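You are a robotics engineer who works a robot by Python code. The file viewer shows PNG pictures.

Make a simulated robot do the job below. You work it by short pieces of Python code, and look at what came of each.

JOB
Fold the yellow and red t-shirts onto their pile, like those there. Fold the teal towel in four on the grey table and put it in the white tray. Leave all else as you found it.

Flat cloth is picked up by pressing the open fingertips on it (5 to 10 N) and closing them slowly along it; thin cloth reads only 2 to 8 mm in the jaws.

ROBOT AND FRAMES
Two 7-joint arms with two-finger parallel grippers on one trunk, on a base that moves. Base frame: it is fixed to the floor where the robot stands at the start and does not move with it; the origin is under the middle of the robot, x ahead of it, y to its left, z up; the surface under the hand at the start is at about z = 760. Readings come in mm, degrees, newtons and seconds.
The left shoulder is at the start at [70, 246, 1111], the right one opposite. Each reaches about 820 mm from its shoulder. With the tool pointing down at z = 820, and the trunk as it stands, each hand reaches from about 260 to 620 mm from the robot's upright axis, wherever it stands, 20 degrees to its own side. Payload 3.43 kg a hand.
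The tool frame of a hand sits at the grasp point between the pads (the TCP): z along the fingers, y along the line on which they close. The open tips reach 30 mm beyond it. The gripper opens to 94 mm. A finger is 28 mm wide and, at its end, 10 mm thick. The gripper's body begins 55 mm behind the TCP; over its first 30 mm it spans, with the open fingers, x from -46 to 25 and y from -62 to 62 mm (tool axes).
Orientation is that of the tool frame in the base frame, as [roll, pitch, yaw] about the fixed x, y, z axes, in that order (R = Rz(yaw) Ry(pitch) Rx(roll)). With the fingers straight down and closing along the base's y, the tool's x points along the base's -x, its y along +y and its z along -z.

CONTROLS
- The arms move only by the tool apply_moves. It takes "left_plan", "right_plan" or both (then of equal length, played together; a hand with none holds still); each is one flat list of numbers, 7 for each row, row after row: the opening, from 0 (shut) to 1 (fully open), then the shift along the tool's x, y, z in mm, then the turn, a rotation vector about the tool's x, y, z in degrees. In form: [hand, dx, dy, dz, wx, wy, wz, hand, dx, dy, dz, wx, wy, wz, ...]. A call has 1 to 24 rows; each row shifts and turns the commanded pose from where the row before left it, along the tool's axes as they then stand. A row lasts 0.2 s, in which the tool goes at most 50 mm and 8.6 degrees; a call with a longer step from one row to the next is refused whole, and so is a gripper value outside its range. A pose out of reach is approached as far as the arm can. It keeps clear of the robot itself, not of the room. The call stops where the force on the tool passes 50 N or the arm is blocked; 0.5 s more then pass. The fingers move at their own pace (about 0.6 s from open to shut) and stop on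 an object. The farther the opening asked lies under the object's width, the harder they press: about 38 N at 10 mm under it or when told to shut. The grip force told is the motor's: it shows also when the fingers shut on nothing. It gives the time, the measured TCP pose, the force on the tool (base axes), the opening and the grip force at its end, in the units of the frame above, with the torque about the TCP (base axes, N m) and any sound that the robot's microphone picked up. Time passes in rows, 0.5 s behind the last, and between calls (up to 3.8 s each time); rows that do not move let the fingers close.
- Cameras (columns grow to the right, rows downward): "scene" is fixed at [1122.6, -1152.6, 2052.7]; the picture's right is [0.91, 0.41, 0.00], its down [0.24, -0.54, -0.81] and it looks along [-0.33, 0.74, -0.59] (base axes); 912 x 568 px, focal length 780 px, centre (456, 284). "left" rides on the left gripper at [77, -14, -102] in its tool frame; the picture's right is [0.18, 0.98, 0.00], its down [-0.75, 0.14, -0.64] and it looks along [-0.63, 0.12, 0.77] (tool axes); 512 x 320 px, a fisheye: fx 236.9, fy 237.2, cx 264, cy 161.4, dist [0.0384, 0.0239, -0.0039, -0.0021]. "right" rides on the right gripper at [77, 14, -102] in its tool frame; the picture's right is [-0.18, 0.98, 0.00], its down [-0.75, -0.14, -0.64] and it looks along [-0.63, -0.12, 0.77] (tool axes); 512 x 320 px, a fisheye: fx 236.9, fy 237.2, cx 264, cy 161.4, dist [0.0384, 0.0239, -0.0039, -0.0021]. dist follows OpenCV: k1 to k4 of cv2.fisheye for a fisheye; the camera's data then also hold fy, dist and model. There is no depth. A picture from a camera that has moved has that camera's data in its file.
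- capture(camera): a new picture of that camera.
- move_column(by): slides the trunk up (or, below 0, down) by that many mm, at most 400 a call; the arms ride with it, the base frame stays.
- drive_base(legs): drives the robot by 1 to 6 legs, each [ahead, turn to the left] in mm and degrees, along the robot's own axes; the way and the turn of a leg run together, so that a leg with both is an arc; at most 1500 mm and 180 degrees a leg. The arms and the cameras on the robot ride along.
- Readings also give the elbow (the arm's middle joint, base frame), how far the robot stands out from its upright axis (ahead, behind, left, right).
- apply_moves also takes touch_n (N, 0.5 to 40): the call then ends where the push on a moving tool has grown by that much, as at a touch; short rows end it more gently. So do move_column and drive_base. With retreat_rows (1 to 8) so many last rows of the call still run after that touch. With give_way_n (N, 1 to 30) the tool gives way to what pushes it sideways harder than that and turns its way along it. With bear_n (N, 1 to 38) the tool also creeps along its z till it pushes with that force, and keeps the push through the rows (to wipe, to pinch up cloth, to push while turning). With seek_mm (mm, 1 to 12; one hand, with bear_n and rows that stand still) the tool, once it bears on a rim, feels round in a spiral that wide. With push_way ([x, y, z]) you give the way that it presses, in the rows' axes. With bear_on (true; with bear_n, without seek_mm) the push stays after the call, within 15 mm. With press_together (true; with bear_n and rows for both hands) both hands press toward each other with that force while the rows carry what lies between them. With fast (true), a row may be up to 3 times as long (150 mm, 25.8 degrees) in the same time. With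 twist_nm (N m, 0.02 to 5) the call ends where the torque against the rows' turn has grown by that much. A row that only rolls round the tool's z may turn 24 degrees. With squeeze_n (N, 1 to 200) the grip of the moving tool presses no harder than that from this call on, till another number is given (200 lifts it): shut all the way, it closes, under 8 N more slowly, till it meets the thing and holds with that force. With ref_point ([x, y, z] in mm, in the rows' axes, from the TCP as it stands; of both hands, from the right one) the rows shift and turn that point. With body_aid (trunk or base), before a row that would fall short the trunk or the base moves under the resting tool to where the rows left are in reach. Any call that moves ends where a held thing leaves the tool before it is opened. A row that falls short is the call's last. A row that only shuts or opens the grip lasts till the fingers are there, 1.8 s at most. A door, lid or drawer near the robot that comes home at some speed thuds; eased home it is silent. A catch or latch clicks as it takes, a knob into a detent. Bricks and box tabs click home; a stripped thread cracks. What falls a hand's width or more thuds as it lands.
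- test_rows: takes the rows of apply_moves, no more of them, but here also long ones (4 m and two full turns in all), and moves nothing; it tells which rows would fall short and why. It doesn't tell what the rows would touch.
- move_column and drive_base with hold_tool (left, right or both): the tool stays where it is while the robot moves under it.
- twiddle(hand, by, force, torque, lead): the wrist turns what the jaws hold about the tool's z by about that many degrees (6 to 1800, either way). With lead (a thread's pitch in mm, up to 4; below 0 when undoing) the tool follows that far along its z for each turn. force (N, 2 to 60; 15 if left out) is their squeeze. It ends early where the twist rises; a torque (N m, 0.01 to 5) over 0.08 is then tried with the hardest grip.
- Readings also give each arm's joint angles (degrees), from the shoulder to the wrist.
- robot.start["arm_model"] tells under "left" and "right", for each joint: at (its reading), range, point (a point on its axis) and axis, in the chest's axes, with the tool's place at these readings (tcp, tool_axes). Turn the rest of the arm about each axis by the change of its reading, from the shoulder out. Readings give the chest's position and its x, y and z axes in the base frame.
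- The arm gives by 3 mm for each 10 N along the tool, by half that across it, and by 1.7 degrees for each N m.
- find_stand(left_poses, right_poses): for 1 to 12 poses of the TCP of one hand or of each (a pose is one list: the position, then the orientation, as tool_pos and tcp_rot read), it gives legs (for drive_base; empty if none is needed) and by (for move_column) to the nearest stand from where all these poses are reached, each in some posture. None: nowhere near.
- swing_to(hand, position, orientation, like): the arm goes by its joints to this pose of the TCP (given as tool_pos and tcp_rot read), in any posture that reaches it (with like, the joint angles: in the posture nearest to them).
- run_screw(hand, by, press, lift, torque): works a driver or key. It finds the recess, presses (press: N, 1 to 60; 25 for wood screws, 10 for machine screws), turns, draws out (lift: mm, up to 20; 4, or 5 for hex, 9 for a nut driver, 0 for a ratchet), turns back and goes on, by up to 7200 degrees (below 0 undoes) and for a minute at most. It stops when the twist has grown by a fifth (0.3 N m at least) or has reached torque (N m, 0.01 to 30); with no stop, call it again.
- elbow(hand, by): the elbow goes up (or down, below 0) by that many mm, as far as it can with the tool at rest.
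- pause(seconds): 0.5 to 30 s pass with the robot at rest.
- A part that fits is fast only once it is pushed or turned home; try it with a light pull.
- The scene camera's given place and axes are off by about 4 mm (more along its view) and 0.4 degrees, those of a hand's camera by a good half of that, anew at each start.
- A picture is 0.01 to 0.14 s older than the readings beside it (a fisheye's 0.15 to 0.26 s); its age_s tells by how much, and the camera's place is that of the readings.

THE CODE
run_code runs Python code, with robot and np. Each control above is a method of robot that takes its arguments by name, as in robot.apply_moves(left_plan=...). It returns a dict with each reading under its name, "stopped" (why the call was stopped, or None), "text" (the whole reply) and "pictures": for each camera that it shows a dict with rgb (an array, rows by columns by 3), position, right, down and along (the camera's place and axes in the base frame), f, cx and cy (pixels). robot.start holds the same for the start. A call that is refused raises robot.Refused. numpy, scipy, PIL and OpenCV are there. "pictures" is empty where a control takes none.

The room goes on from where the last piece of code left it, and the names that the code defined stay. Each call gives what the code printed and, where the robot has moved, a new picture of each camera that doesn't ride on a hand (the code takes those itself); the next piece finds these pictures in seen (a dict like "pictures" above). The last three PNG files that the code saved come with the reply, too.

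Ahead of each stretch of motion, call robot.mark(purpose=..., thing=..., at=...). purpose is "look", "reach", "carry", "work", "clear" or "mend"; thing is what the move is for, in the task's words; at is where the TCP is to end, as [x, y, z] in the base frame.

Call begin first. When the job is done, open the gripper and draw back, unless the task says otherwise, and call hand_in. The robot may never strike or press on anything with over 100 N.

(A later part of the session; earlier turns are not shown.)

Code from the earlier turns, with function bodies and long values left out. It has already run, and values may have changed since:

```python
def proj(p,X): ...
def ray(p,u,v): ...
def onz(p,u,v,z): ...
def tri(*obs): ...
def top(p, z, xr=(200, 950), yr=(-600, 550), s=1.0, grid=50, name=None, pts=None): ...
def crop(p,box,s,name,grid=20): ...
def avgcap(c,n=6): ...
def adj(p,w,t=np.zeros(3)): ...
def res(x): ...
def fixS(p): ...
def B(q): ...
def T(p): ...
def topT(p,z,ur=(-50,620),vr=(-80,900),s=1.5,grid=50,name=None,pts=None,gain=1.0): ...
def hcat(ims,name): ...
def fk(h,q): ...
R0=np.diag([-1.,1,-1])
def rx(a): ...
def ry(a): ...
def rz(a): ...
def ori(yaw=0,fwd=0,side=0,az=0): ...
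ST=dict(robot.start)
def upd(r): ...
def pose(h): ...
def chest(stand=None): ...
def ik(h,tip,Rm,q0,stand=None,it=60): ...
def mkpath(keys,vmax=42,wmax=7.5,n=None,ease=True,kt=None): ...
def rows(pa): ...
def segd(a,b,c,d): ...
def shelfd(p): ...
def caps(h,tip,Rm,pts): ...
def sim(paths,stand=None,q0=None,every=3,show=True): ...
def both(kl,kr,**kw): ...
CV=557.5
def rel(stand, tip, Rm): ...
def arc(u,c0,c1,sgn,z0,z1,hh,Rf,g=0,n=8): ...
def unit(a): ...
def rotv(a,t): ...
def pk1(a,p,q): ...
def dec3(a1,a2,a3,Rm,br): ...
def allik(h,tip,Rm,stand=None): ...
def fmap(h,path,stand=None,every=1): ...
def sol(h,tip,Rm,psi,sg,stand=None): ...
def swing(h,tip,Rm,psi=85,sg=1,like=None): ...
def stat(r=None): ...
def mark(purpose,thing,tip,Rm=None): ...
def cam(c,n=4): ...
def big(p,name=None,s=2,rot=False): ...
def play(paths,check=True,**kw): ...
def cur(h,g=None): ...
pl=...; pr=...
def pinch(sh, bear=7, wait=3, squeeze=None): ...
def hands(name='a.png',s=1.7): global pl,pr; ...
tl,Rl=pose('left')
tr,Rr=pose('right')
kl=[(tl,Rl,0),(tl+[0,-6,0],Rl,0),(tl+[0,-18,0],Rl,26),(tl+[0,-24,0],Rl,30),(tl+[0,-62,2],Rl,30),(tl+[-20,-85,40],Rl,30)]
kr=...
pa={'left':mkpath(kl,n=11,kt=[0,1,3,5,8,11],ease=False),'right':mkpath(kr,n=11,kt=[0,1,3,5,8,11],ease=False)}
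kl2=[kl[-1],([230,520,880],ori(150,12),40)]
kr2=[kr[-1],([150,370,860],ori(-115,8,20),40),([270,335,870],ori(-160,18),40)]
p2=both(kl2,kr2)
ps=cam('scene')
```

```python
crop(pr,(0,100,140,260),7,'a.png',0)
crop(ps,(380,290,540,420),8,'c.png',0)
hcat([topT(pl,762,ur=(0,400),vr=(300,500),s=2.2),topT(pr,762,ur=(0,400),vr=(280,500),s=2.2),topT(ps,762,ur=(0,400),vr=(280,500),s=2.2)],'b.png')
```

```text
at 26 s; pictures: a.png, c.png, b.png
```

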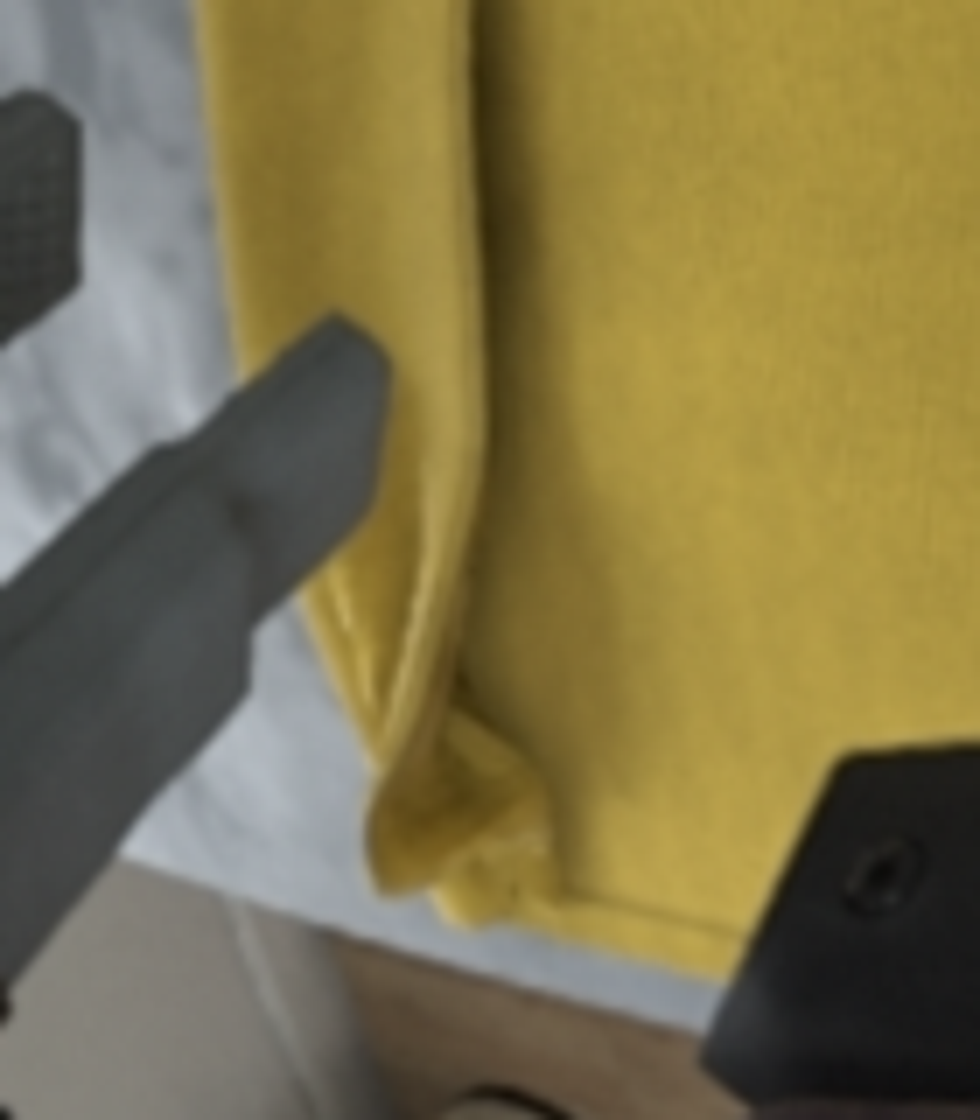

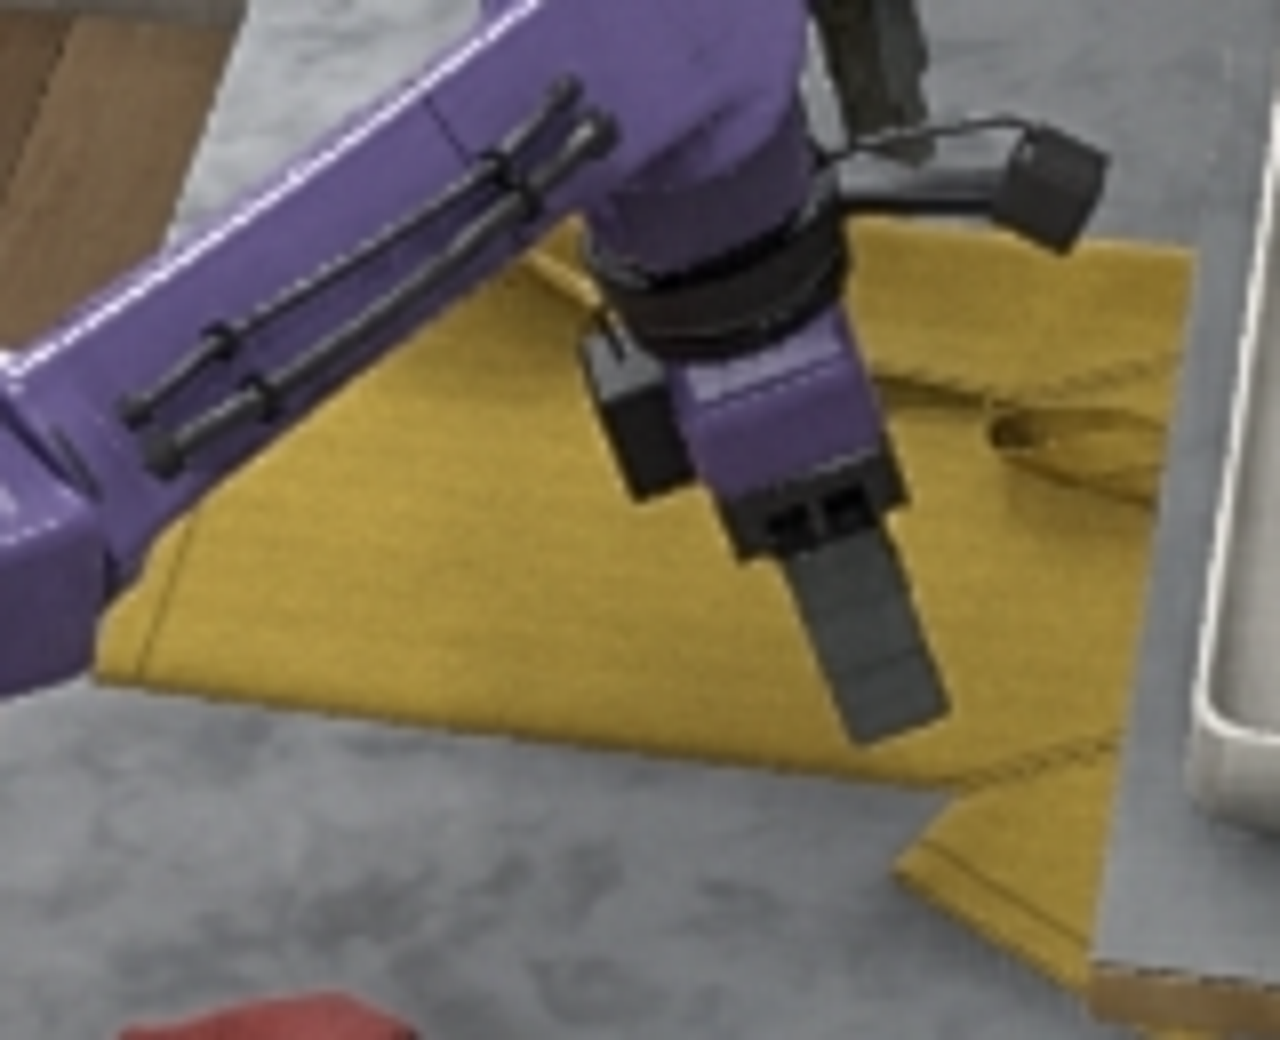

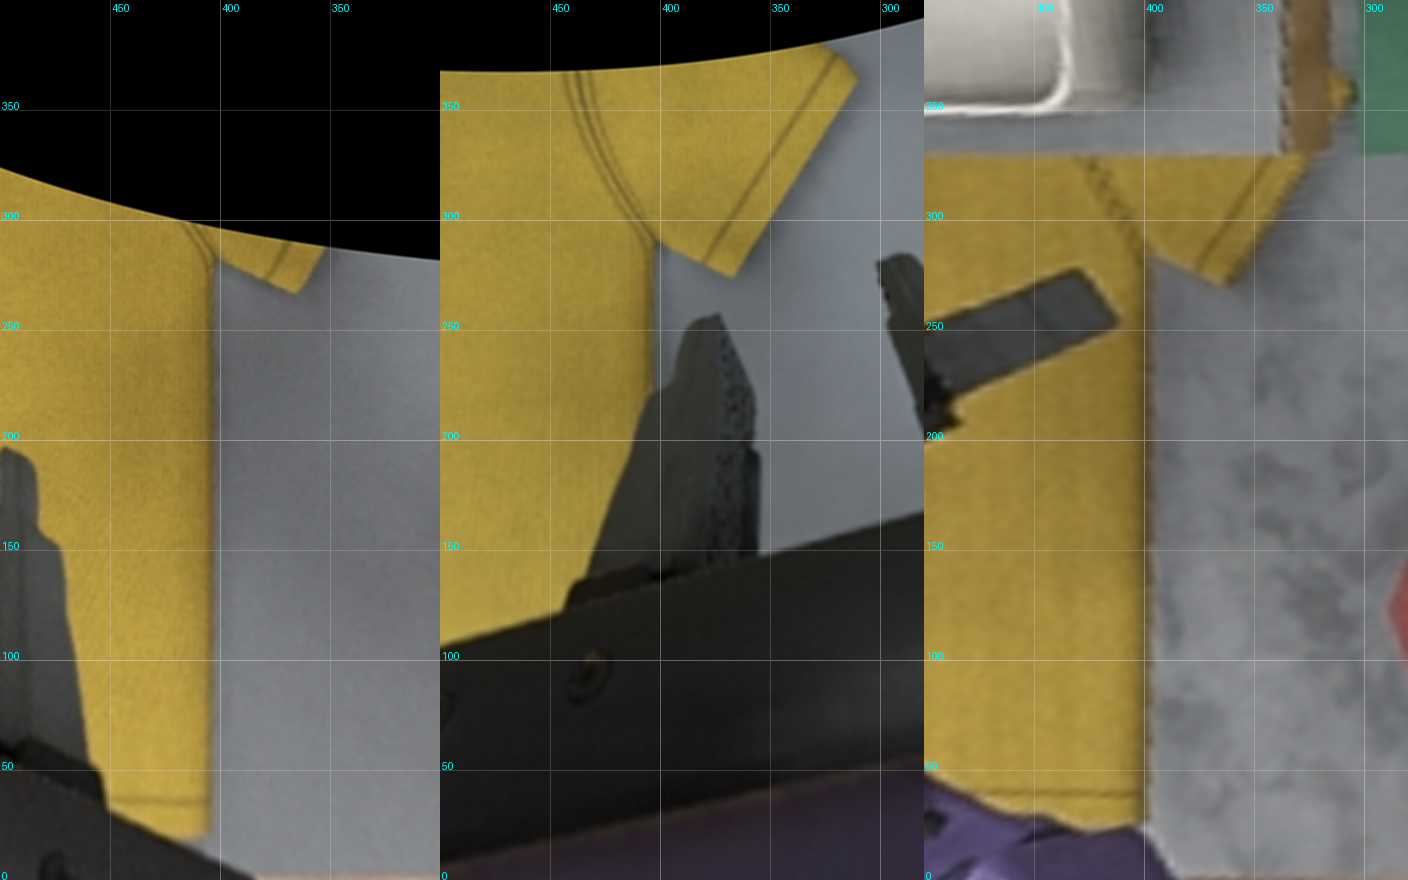

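```python
kl=[cur('left'),([110,660,830],ori(172,0),32),([56,672,786],ori(180),32),([55,620,778],ori(180),32),([55,550,773],ori(180),32),([48,490,792],ori(180),32),([42,432,790],ori(180),32),([41,424,770],ori(180),32)]
kr=[cur('right'),([335,354,815],ori(-180,25),40),([356,356,775],ori(-180,25),40)]
pa={'left':mkpath(kl,kt=[0,5,7.5,10,13,15.5,17.5,19],n=22)}; pa['right']=mkpath(kr,n=22)
sim(pa)
mark('reach','yellow t-shirt',*kl[-1][:2])
r=play(pa); hands()
ps=cam('scene'); crop(ps,(380,290,540,420),7,'c.png',0)
```

```text
0 l e0 q[101  12  75  86  65  87  14] el[  23  810 1159] sh66 | r e0 q[ 77  53 101 107  36  99   9] el[   0   65 1071] sh50 | arms 45
 3 l e0 q[102  28  73 102  65  88  22] el[  -4  885 1157] sh106 | r e0 q[ 76  52 101 105  35  98  12] el[   4   70 1067] sh47 | arms 121
 6 l e0 q[100  42  70 115  64  89  32] el[ -42  943 1140] sh165 | r e0 q[ 74  49 102 102  34  96  16] el[   9   78 1060] sh49 | arms 189
 9 l e0 q[ 94  48  66 126  56  85  49] el[ -62  966 1116] sh229 | r e0 q[ 72  47 102  99  32  94  21] el[  14   86 1052] sh54 | arms 225
12 l e0 q[ 91  36  69 121  55  86  57] el[ -21  919 1105] sh232 | r e0 q[ 70  46 103  96  30  91  25] el[  17   94 1042] sh51 | arms 173
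15 l e0 q[ 88  23  72 114  55  87  62] el[  11  862 1094] sh233 | r e0 q[ 68  44 103  93  28  89  30] el[  19  102 1033] sh51 | arms 124
18 l e0 q[ 88  10  75 106  57  91  65] el[  29  798 1095] sh237 | r e0 q[ 67  41 103  89  28  86  30] el[  22  111 1024] sh53 | arms 93
21 l e0 q[85  0 75 98 56 91 67] el[  32  750 1081] sh246 | r e0 q[ 65  39 103  85  27  82  30] el[  25  121 1015] sh60 | arms 83
22 l e0 q[85  0 75 97 56 90 67] el[  31  748 1077] sh247 | r e0 q[ 65  39 103  84  27  82  30] el[  25  122 1014] sh62 | arms 82
{'err': 0, 'shelf': 47, 'arms': 45, 'table': 61}
l tip [ 39.9 425.  770.4] z [-0.    0.01 -1.  ] x [ 1. -0. -0.] F [-0.2 -0.5  0.4] w 32.1 g 0.1 q [84  0 75 97 55 91 66] el [  31.  749. 1074.]
r tip [356.  356.  774.8] z [ 0.42 -0.01 -0.91] x [0.91 0.   0.42] F [-0.5  0.3 -0.5] w 40.5 g 0.0 q [ 66  39 102  84  28  82  31] el [  27.  123. 1017.]
chest [-304.  499. 1111.] 5.3 t 31.3
at 31 s; pictures: scene, a.png, c.png
```

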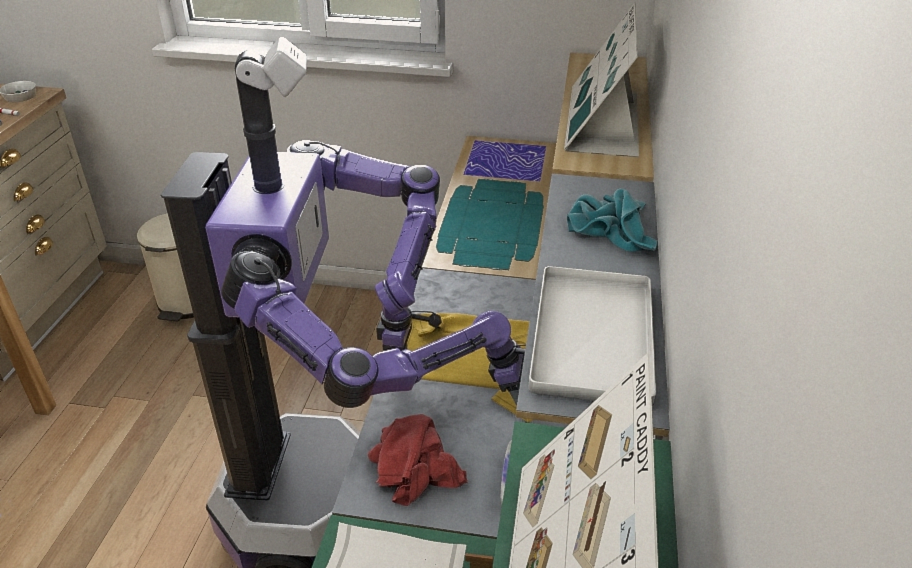

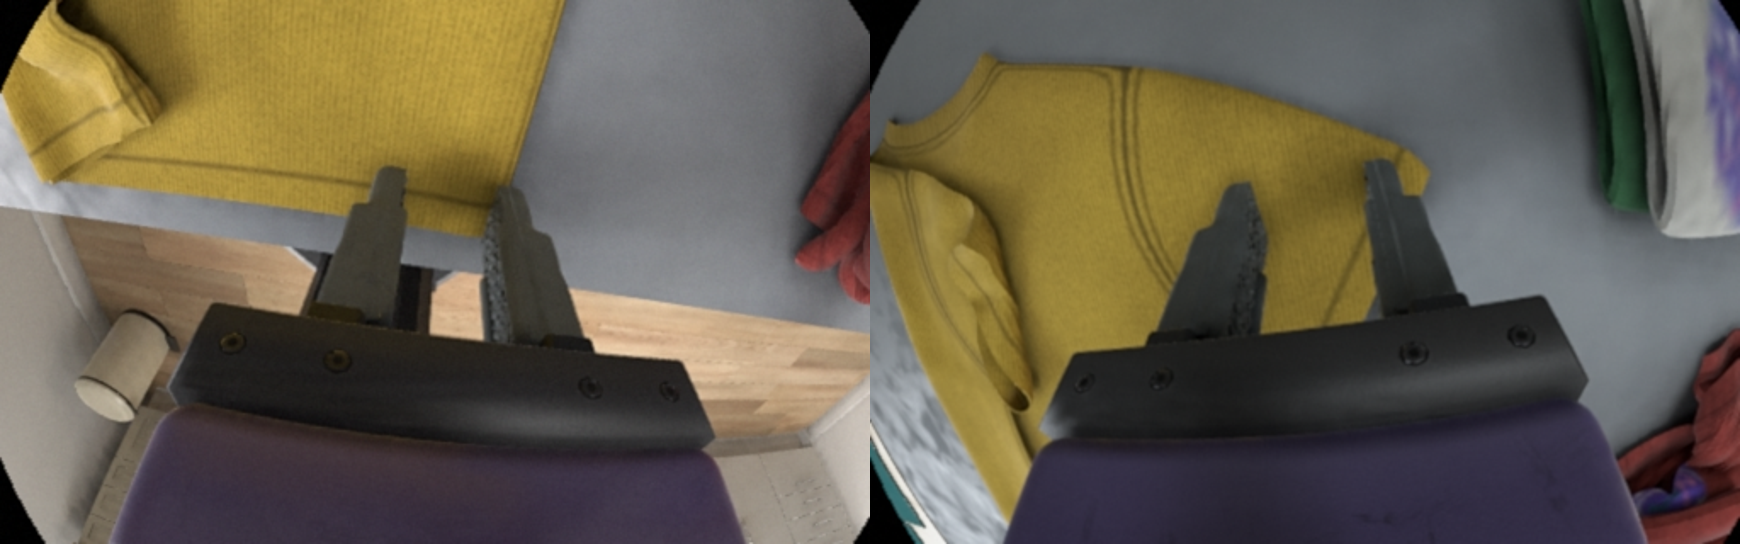

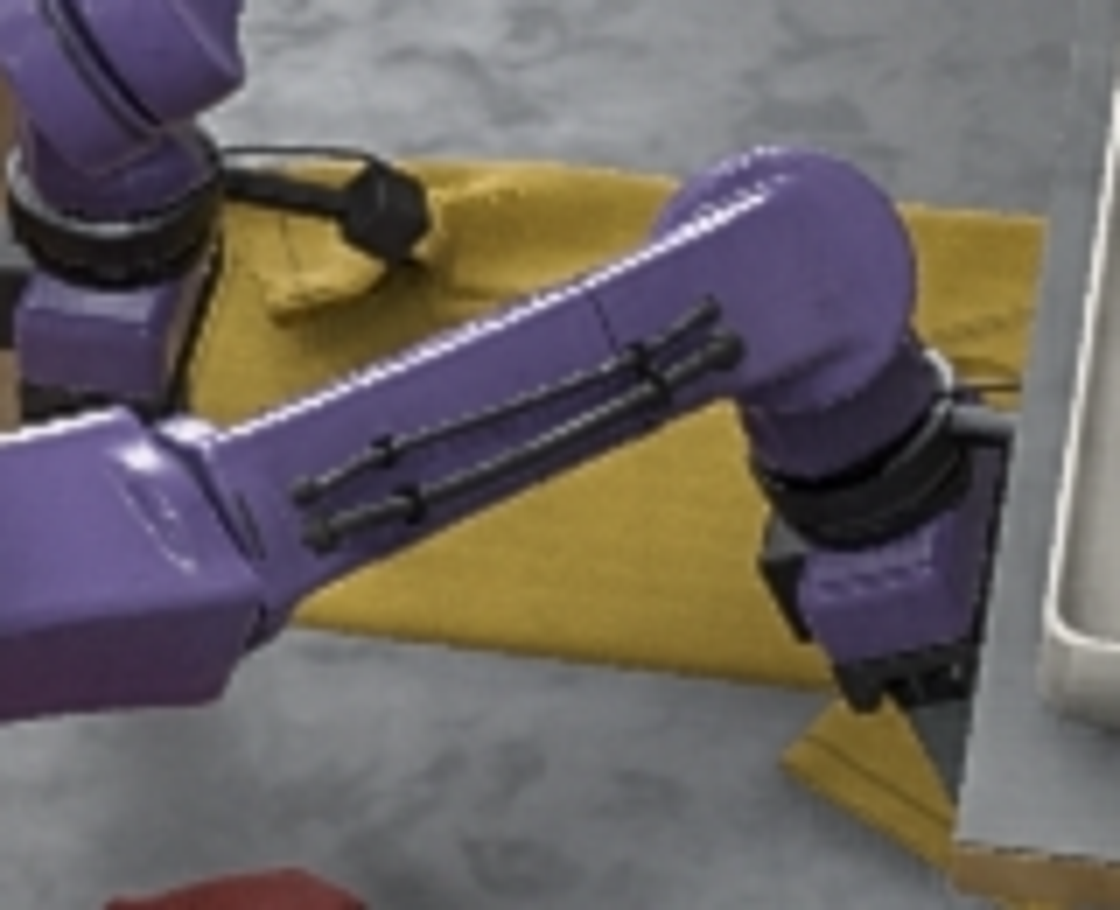

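```python
def pinch(sh,bear=7,wait=3,pre=None):
    pl={}
    for h,d in sh.items():
        g=ST[h+'_width']; Rm=pose(h)[1]; dt=Rm.T@np.asarray(d,float); r=[]
        if pre: r+=[g/94]+[float(x) for x in Rm.T@np.asarray(pre[h],float)]+[0,0,0]
        r+=[g/94,0,0,0,0,0,0]*wait
        gs=list(np.linspace(g,15,int(np.ceil((g-15)/6))+1)[1:])+[0]; prev=g
        for x in gs:
            xe=max(x,4); s=dt*(prev-xe)/(g-4); prev=xe
            r+=[float(x/94),float(s[0]),float(s[1]),float(s[2]),0,0,0]
        pl[h+'_plan']=r
    n=max(len(r) for r in pl.values())//7+1
    for k in pl: pl[k]+=[0,0,0,0,0,0,0]*(n-len(pl[k])//7)
    r=upd(robot.apply_moves(**pl,bear_n=bear)); stat(r); return r
mark('work','yellow t-shirt',[40,440,762])
r=pinch({'left':[0,14,0],'right':[0,18,0]},wait=5,pre={'left':[0,3,-5],'right':[0,0,-5]})
hands()
```

```text
l tip [ 39.5 440.  762.2] z [-0.  0. -1.] x [ 1.   -0.01 -0.  ] F [-0.1 -2.7  6.3] w 6.0 g 4.6 q [ 84   3  74 100  55  90  66] el [  31.  764. 1071.]
r tip [359.8 372.3 767.6] z [ 0.43 -0.   -0.9 ] x [ 0.9  -0.    0.43] F [-1.6 -2.4  6.8] w 3.0 g 38.1 q [ 66  36 101  81  28  81  32] el [  33.  137. 1013.]
chest [-306.  498. 1111.] 5.3 t 34.3
at 34 s; pictures: scene, a.png
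```

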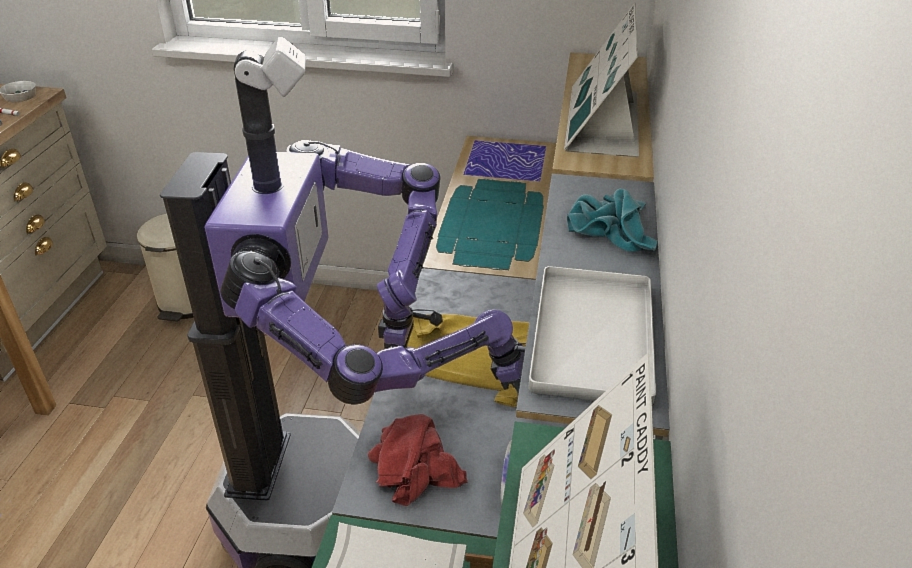

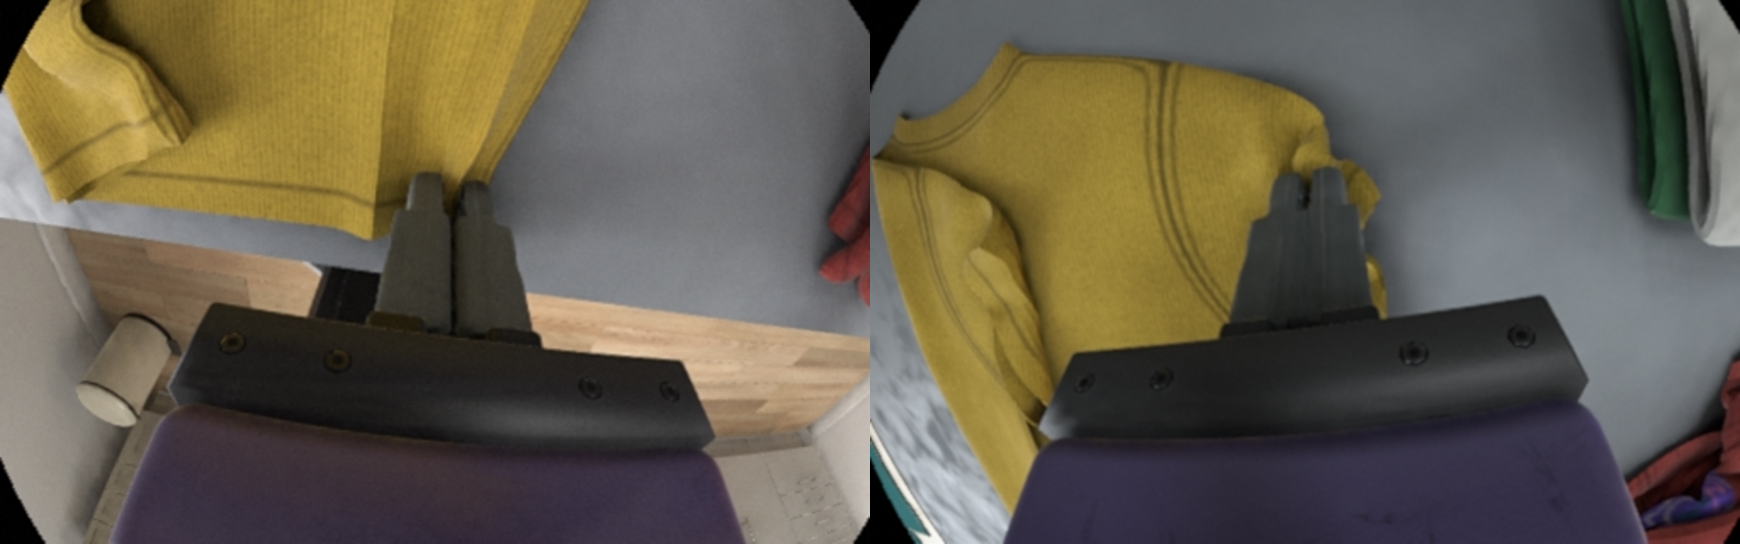

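```python
crop(pl,(200,70,330,180),9,'a.png',0); print(r['text'])
```

```text
time: 34.3
left_tool_pos: [437.7, 60.1, 792.2]
left_tcp_rot: [-180.0, 0.2, 13.9]
left_ft_force: [0.6, -2.6, 6.3]
left_ft_torque: [0.07, 0.01, 0.01]
left_width: 6.0
left_gripper_force: 4.6
left_joint angles: [83.6, 3.0, 74.3, 99.5, 54.6, 89.8, 66.3]
left_elbow: [349.0, 372.0, 1071.0]
right_tool_pos: [752.3, 70.5, 794.7]
right_tcp_rot: [-180.0, -25.3, 14.2]
right_ft_force: [-1.0, -2.7, 6.8]
right_ft_torque: [0.03, -0.16, 0.04]
right_width: 3.0
right_gripper_force: 38.1
right_joint angles: [65.8, 35.6, 100.9, 81.2, 27.7, 80.6, 32.2]
right_elbow: [506.0, -235.0, 1013.0]
left joints allow a turn about the tool's z of: [240.0, -180.0]
right joints allow a turn about the tool's z of: [170.0, -230.0]
trunk travel left (down, up): [-691.0, 149.0]
robot x, y, heading: [90.6, 29.9, 19.6]
stands out: [680.0, 270.0, 310.0, 460.0]
chest position: [88.5, 31.3, 1110.9]
chest axes: [[0.9421, 0.3354, 0.0014], [-0.3354, 0.9421, 0.0002], [-0.0013, -0.0007, 1.0]]
at 34 s; pictures: a.png
```

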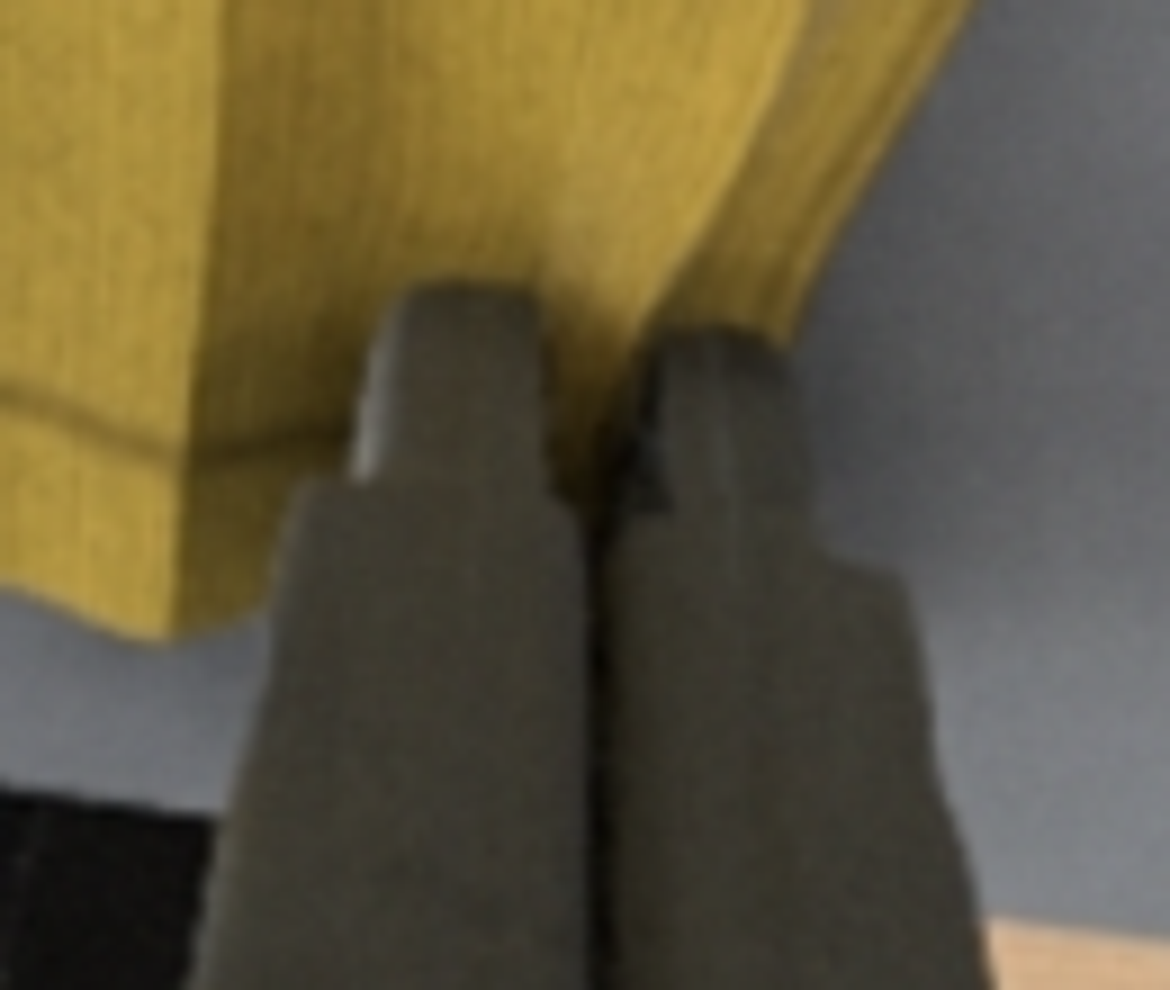

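```python
def arc2(p0,p1,hh,Rf,n=8,g=0,mix=.6):
    ks=[]
    for s in np.linspace(0,1,n+1):
        w=mix*s+(1-mix)*(1-np.cos(np.pi*s))/2
        ks.append((np.asarray(p0,float)*(1-w)+np.asarray(p1,float)*w+[0,0,hh*np.sin(np.pi*s)],Rf(s),g))
    return ks
tl=pose('left')[0]; tr=pose('right')[0]
kl=arc2(tl,[tl[0],522,785],26,lambda s:ori(180,0,-35*s))
kr=arc2(tr,[tr[0],574,797],68,lambda s:ori(-180,25+5*np.sin(np.pi*s)))
pa=both(kl,kr,kt=range(9),vmax=25,wmax=6)
sim(pa)
mark('work','yellow t-shirt',*kr[-1][:2])
r=play(pa); hands()
ps=cam('scene')
hcat([topT(pl,766,ur=(0,500),vr=(400,700),s=1.8),topT(pr,766,ur=(0,500),vr=(400,700),s=1.8),topT(ps,766,ur=(0,500),vr=(400,700),s=1.8)],'b.png')
```

```text
0 l e0 q[ 84   3  74 100  54  90  67] el[  29  764 1071] sh251 | r e0 q[ 66  36 101  81  28  81  32] el[  32  137 1013] sh65 | arms 87
 3 l e0 q[ 83  12  78 108  54  85  68] el[  23  810 1070] sh246 | r e0 q[ 70  33 100  84  25  86  34] el[  43  148 1030] sh43 | arms 86
 6 l e0 q[ 80  26  81 118  55  77  66] el[  -2  876 1060] sh244 | r e0 q[75 24 99 81 22 91 37] el[  62  195 1044] sh33 | arms 81
 9 l e0 q[ 74  40  83 123  58  66  61] el[ -43  932 1042] sh248 | r e0 q[75 10 98 67 22 91 37] el[  69  262 1040] sh32 | arms 87
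12 l e0 q[ 68  47  85 124  63  56  55] el[ -74  958 1028] sh257 | r e0 q[72  1 99 53 24 87 35] el[  61  311 1028] sh43 | arms 94
{'err': 0, 'shelf': 31, 'arms': 81, 'table': 53}
l tip [ 40.4 523.7 782.7] z [-0.   -0.57 -0.82] x [ 1. -0. -0.] F [ 0.4  0.3 -0.4] w 3.9 g 38.1 q [ 69  47  84 124  63  56  54] el [ -72.  959. 1028.]
r tip [359.9 575.1 791.9] z [ 0.42 -0.   -0.91] x [0.91 0.   0.42] F [-0.9 -0.2  0. ] w 2.7 g 38.0 q [72  0 98 52 24 86 36] el [  62.  312. 1028.]
chest [-304.  499. 1111.] 5.3 t 37.5
at 38 s; pictures: scene, a.png, b.png
```

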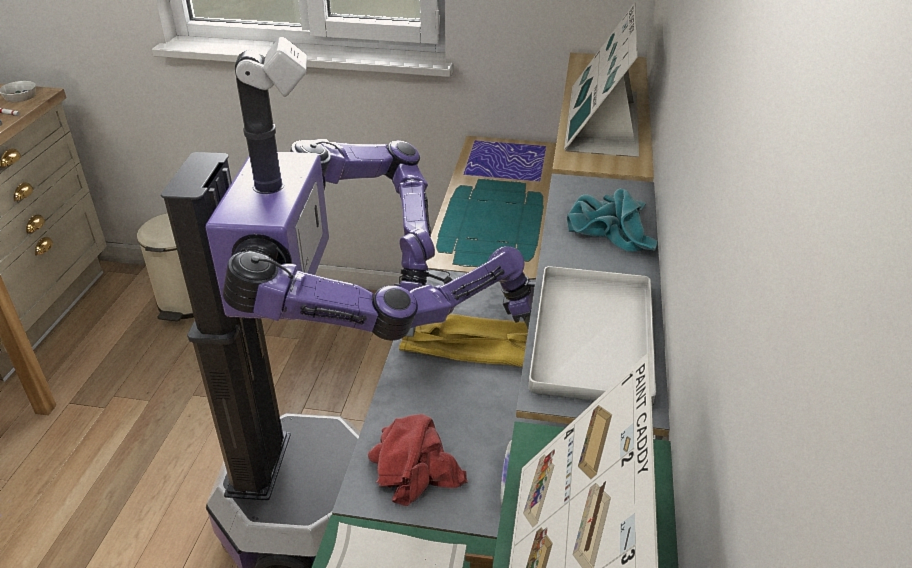

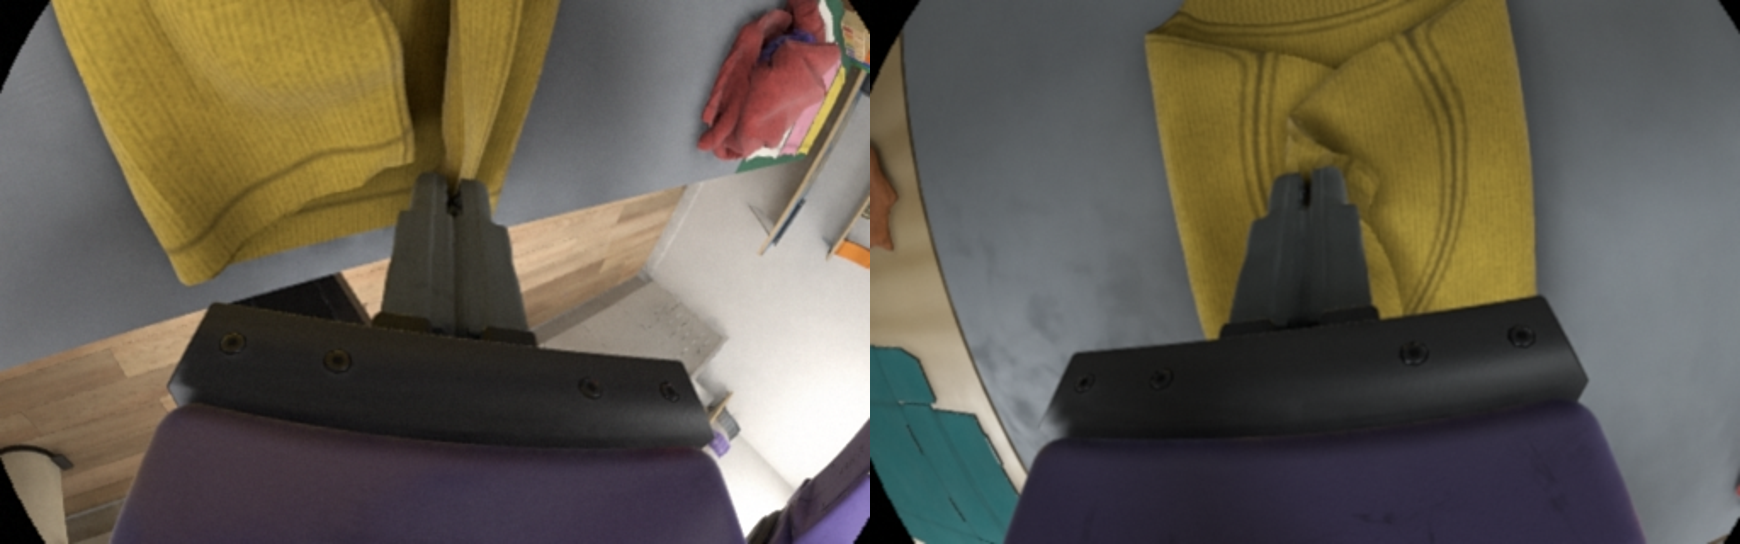

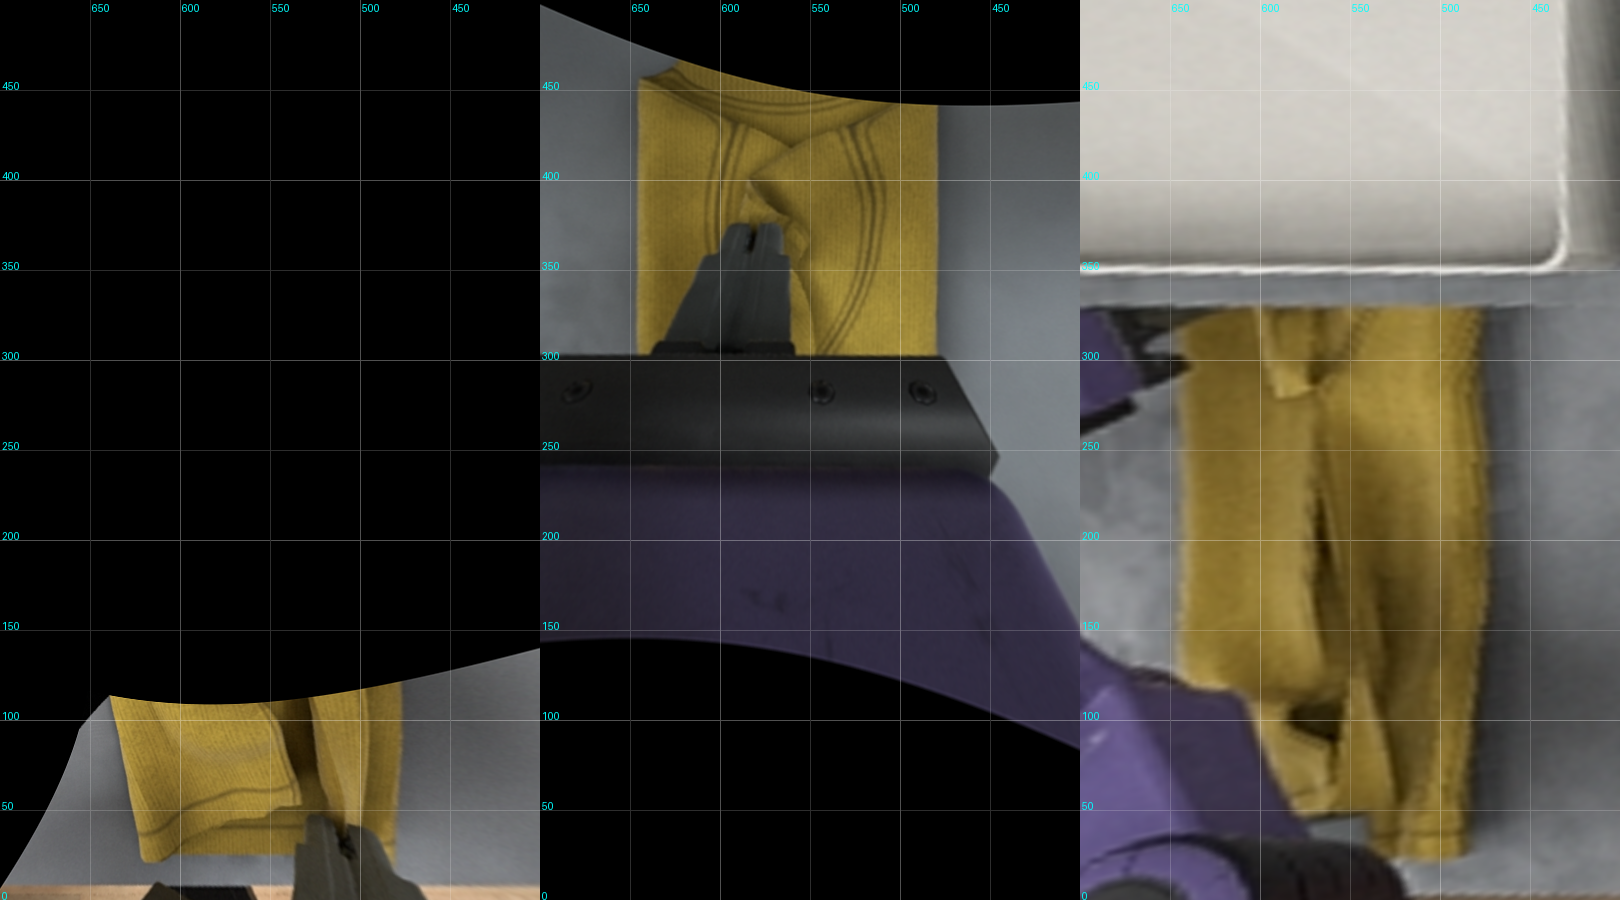

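```python
tl,Rl=pose('left'); tr,Rr=pose('right')
kl=[(tl,Rl,0),(tl+[0,8,5],ori(180,0,-25),22),(tl+[0,12,1],ori(180,0,-8),28),(tl+[0,22,-5],ori(180,0,8),28),(tl+[0,42,-4],ori(180,0,14),28),(tl+[30,70,45],ori(180,0,5),32)]
kr=[(tr,Rr,0),(tr+[0,10,-2],Rr,24),(tr+[0,14,-3],ori(-180,25,10),30),(tr+[0,28,-5],ori(-180,25,18),30),(tr+[0,62,-6],ori(-180,25,20),30),(tr+[-15,55,45],ori(-180,25,18),32)]
pa={'left':mkpath(kl,n=12,kt=[0,2,4.5,7,9.5,12],ease=False),'right':mkpath(kr,n=12,kt=[0,2,4,6,9.5,12],ease=False)}
kl2=[kl[-1],([250,680,900],ori(180,10,-10),34)]; kr2=[kr[-1],([300,450,880],ori(-180,28,10),34)]
p2=both(kl2,kr2)
for h in pa: pa[h]+=p2[h][1:]
sim(pa)
mark('clear','yellow t-shirt',*kl2[-1][:2])
r=play(pa); hands()
ps=cam('scene')
hcat([topT(pl,768,ur=(0,500),vr=(430,700),s=1.8),topT(pr,768,ur=(0,500),vr=(430,700),s=1.8),topT(ps,768,ur=(0,500),vr=(430,700),s=1.8)],'b.png')
```

```text
0 l e0 q[ 69  47  84 124  63  56  54] el[ -72  959 1028] sh256 | r e0 q[72  0 98 52 25 86 36] el[  62  313 1028] sh46 | arms 92
 3 l e0 q[ 79  37  80 123  55  74  61] el[ -31  924 1058] sh247 | r e0 q[ 70   1 101  54  25  82  38] el[  60  308 1019] sh49 | arms 75
 6 l e0 q[ 87  22  73 116  53  92  63] el[  12  857 1090] sh246 | r e0 q[ 65   6 108  59  29  72  42] el[ 54 283 995] sh58 | arms 49
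 9 l e0 q[ 92  15  69 112  53 100  61] el[  23  827 1109] sh247 | r e0 q[ 65   0 109  53  29  69  43] el[ 50 313 997] sh60 | arms 15
12 l e0 q[ 96  29  74 117  58  97  53] el[  -4  891 1130] sh207 | r e0 q[ 69   4 108  63  28  79  44] el[  61  292 1016] sh37 | arms 30
15 l e0 q[ 97  37  77 111  62  92  41] el[ -26  925 1136] sh136 | r e0 q[ 70  19 106  82  26  86  45] el[  61  217 1021] sh51 | arms 21
18 l e0 q[97 41 81 96 68 86 25] el[ -39  941 1135] sh47 | r e0 q[ 71  36 106 100  27  91  43] el[  40  134 1037] sh41 | arms 113
19 l e0 q[97 41 82 94 69 85 23] el[ -39  940 1135] sh35 | r e0 q[ 71  39 106 102  27  92  43] el[  35  124 1039] sh41 | arms 131
{'err': 0, 'shelf': 35, 'arms': 14, 'table': 54}
l tip [249.5 680.4 899.2] z [ 0.17 -0.17 -0.97] x [0.99 0.03 0.17] F [ 0.3  0.1 -0.7] w 33.9 g 0.1 q [97 41 82 94 70 85 23] el [ -38.  940. 1135.]
r tip [299.6 450.9 879.4] z [ 0.47  0.16 -0.87] x [ 0.88 -0.08  0.46] F [-0.5 -0.3 -0.3] w 32.7 g 0.1 q [ 70  39 106 102  27  92  42] el [  35.  123. 1038.]
chest [-304.  499. 1111.] 5.3 t 41.9
at 42 s; pictures: scene, a.png, b.png
```

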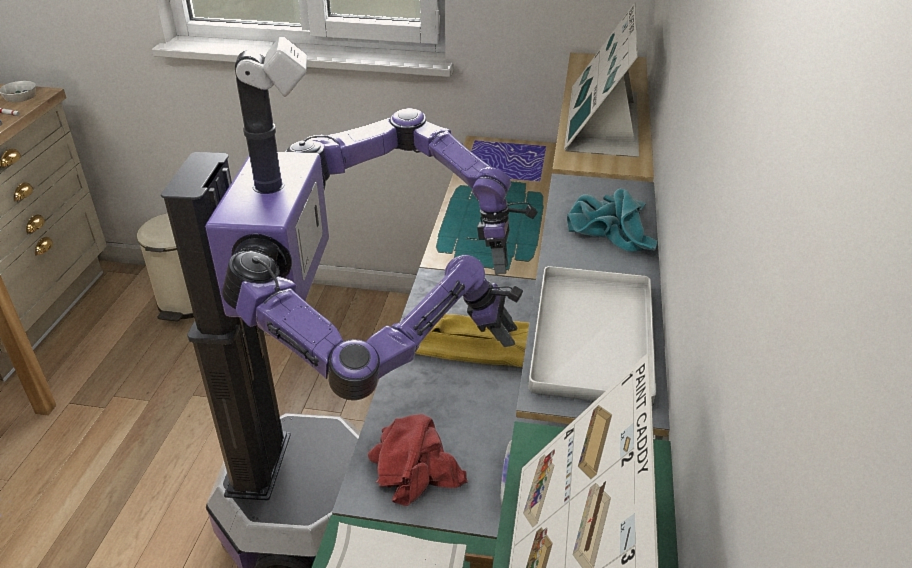

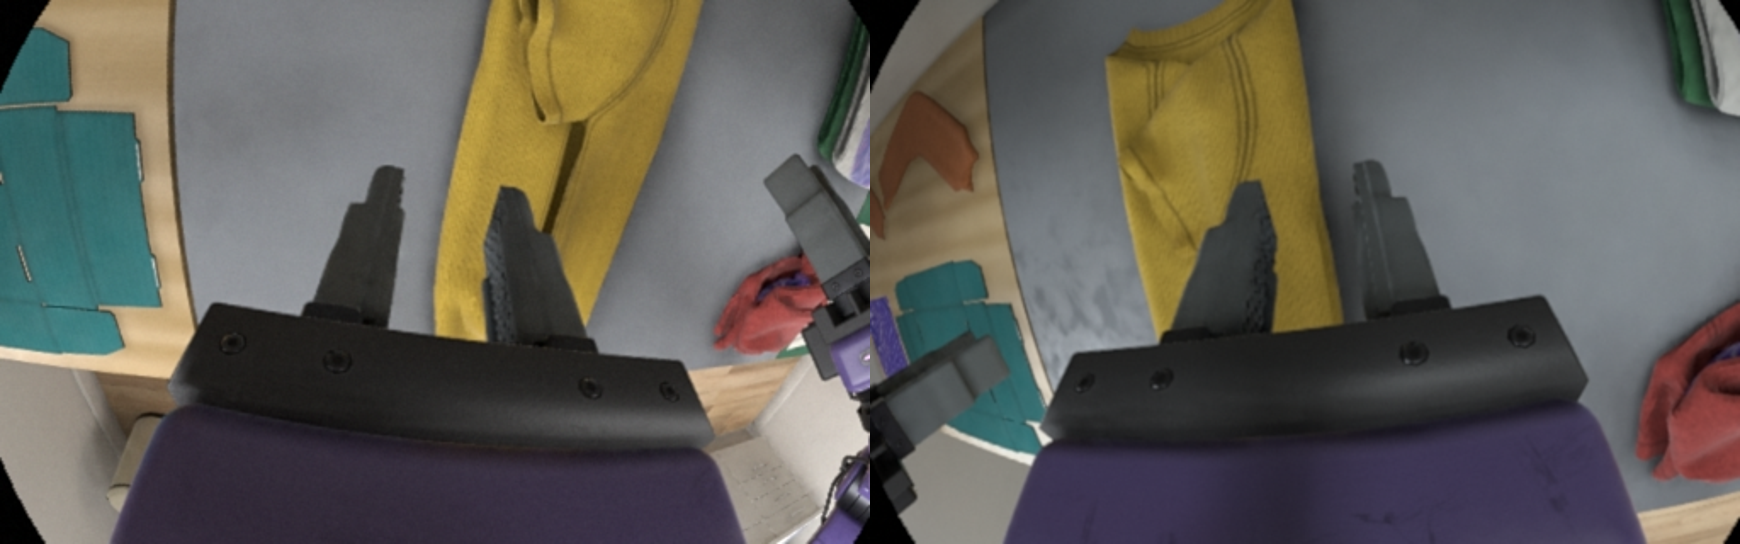

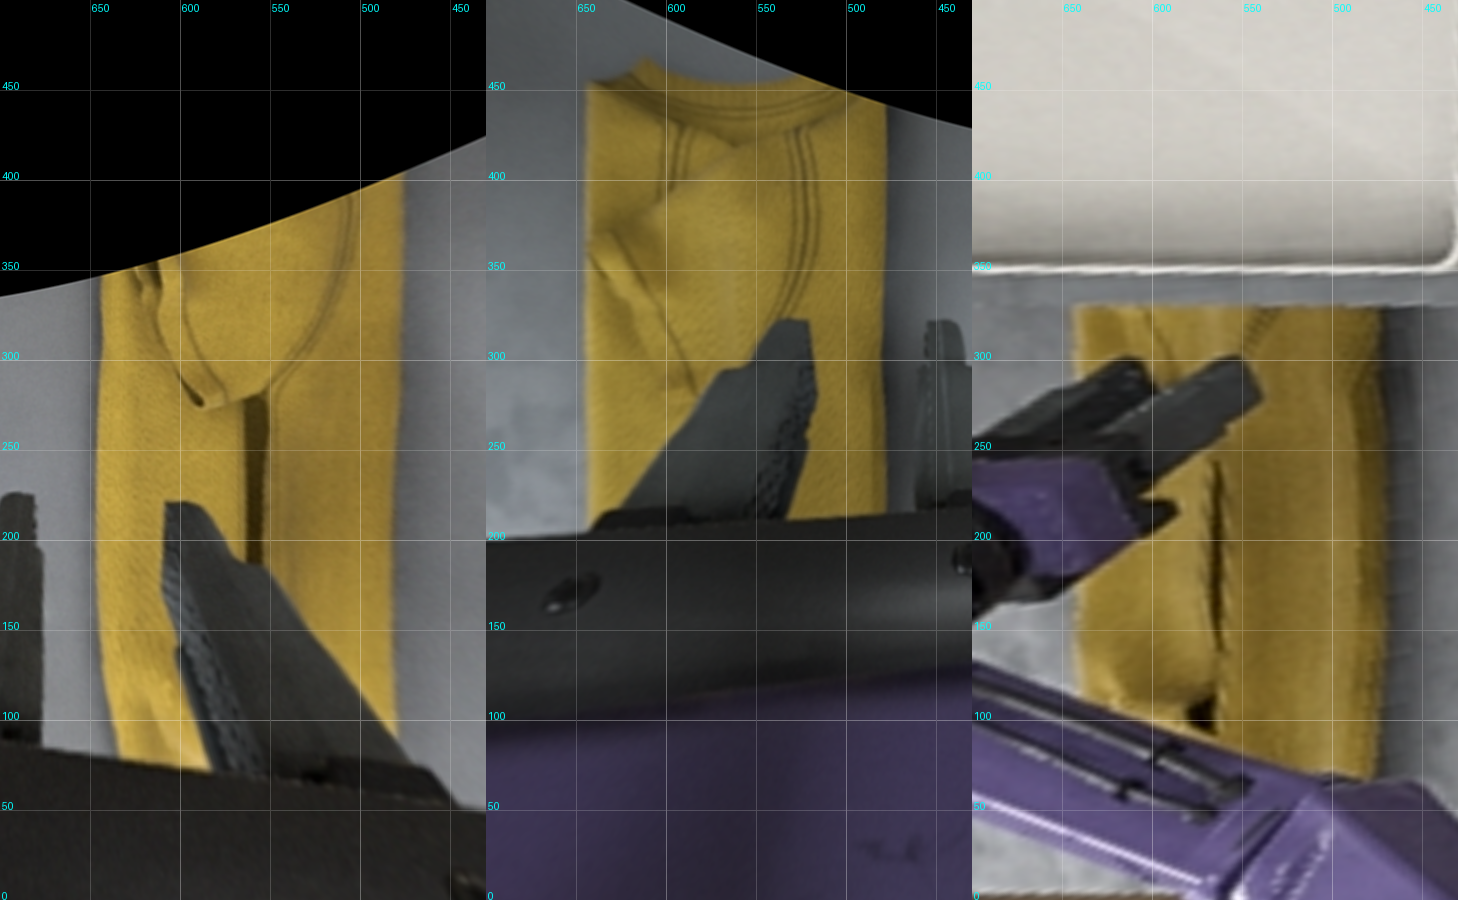

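```python
def oL(tilt,az,lean=0): return rz(az)@ry(-lean)@rx(-tilt)@rz(90)@R0
def oR(tilt,az,lean=0): return rz(-az)@ry(-lean)@rx(tilt)@rz(-90)@R0
def mir(keys,c): # keys: (u,c_off,z,tilt,az,lean,g)
    return ([(np.array([u,c+o,z]),oL(t,a,l),g) for u,o,z,t,a,l,g in keys],[(np.array([u,c-o,z]),oR(t,a,l),g) for u,o,z,t,a,l,g in keys])
CV=561
stand=(-229,506,5.3,1111)
hf=[(422,54,772,35,15,0,0),(385,54,812,42,15,8,0),(320,54,865,48,12,15,0),(245,54,905,48,5,15,0),(165,54,880,45,-8,10,0),(105,54,830,40,-20,5,0),(75,54,800,38,-28,0,0),(20,60,796,38,-35,-10,30)]
kl,kr=mir(hf,CV); pa=both(kl,kr,vmax=35)
fmap('left',pa['left'],stand,3); fmap('right',pa['right'],stand,3)
q0={h:sol(h,*pa[h][0][:2],90,1,stand)[0] for h in pa}
sim(pa,stand,q0,2);
```

```text
psi    |        |        |        |        |        | (| = -45,0,45,90,135,180)  j6>0 / j6<0
l  0  48  .....++++++++++.....++#################+++.......   .....+++++++###########################+++.......
l  3  87  .......+++++######++...+##############+++........   .......+++++##########################+++........
l  6 113  ..............++++##+..+############++...........   ........+++#########################++...........
l  9 124  ........++.....++++...++###########++............   ........+++########################++............
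l 12 124  .............+++....+################+++.........   .........+++#########################+++.........
l 14 126  ............+++....++################+++.........   ..........+++########################+++.........
     psi    |        |        |        |        |        | (| = -45,0,45,90,135,180)  j6>0 / j6<0
r  0  64  .......+++++##++....++#################+++.......   .......+++++########################++++++.......
r  3  96  ........++++++####sss.sss#############+++........   ........++++######sssssss###+++++++++++++........
r  6 121  ...................sss.sss##########+++..........   ........++++######ssssssss+++++++++++++..........
r  9 131  ................+++ss.sss###########+++..........   .........+++#######ssssss#######+++++++..........
r 12 128  ..............++##+..+################++++.......   ..........++++#######################+++++.......
r 14 128  ...........++++#++...+#################+++++.....   ...........+++####################+++++++........
 0 l e0 q[ 75  19  88  48  98  65 -81] el[  84  849 1038] sh54 | r e0 q[ 75  27  88  64  91  56 -59] el[ 133  186 1039] sh54 | arms 91
 2 l e0 q[ 75  34  90  73  96  53 -71] el[  53  915 1044] sh36 | r e0 q[ 76  38  87  84  84  44 -46] el[ 114  133 1049] sh36 | arms 93
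 4 l e0 q[ 75  49  92  98  93  44 -65] el[   5  974 1057] sh43 | r e0 q[ 78  51  87 106  74  37 -33] el[  82   81 1066] sh42 | arms 94
 6 l e0 q[ 77  59  93 113  94  47 -66] el[ -34 1006 1075] sh74 | r e0 q[ 81  59  88 121  73  40 -34] el[  56   51 1083] sh74 | arms 95
 8 l e0 q[ 77  65  92 122  97  54 -75] el[ -59 1019 1078] sh112 | r e0 q[ 81  63  86 129  80  44 -44] el[  42   39 1084] sh112 | arms 95
10 l e0 q[ 76  65  87 125  94  61 -83] el[ -60 1019 1072] sh142 | r e0 q[ 79  60  81 131  82  49 -54] el[  50   47 1075] sh142 | arms 94
12 l e0 q[ 75  59  80 124  89  71 -90] el[ -35 1004 1062] sh164 | r e0 q[ 77  52  76 128  84  57 -65] el[  75   74 1061] sh164 | arms 81
14 l e0 q[ 76  57  77 126  88  78 -90] el[ -28  999 1062] sh180 | r e0 q[ 78  49  75 128  87  63 -66] el[  85   86 1058] sh180 | arms 63
{'err': 0, 'shelf': 31, 'arms': 63, 'table': 49}
at 42 s; pictures: none, as the robot has not moved
```

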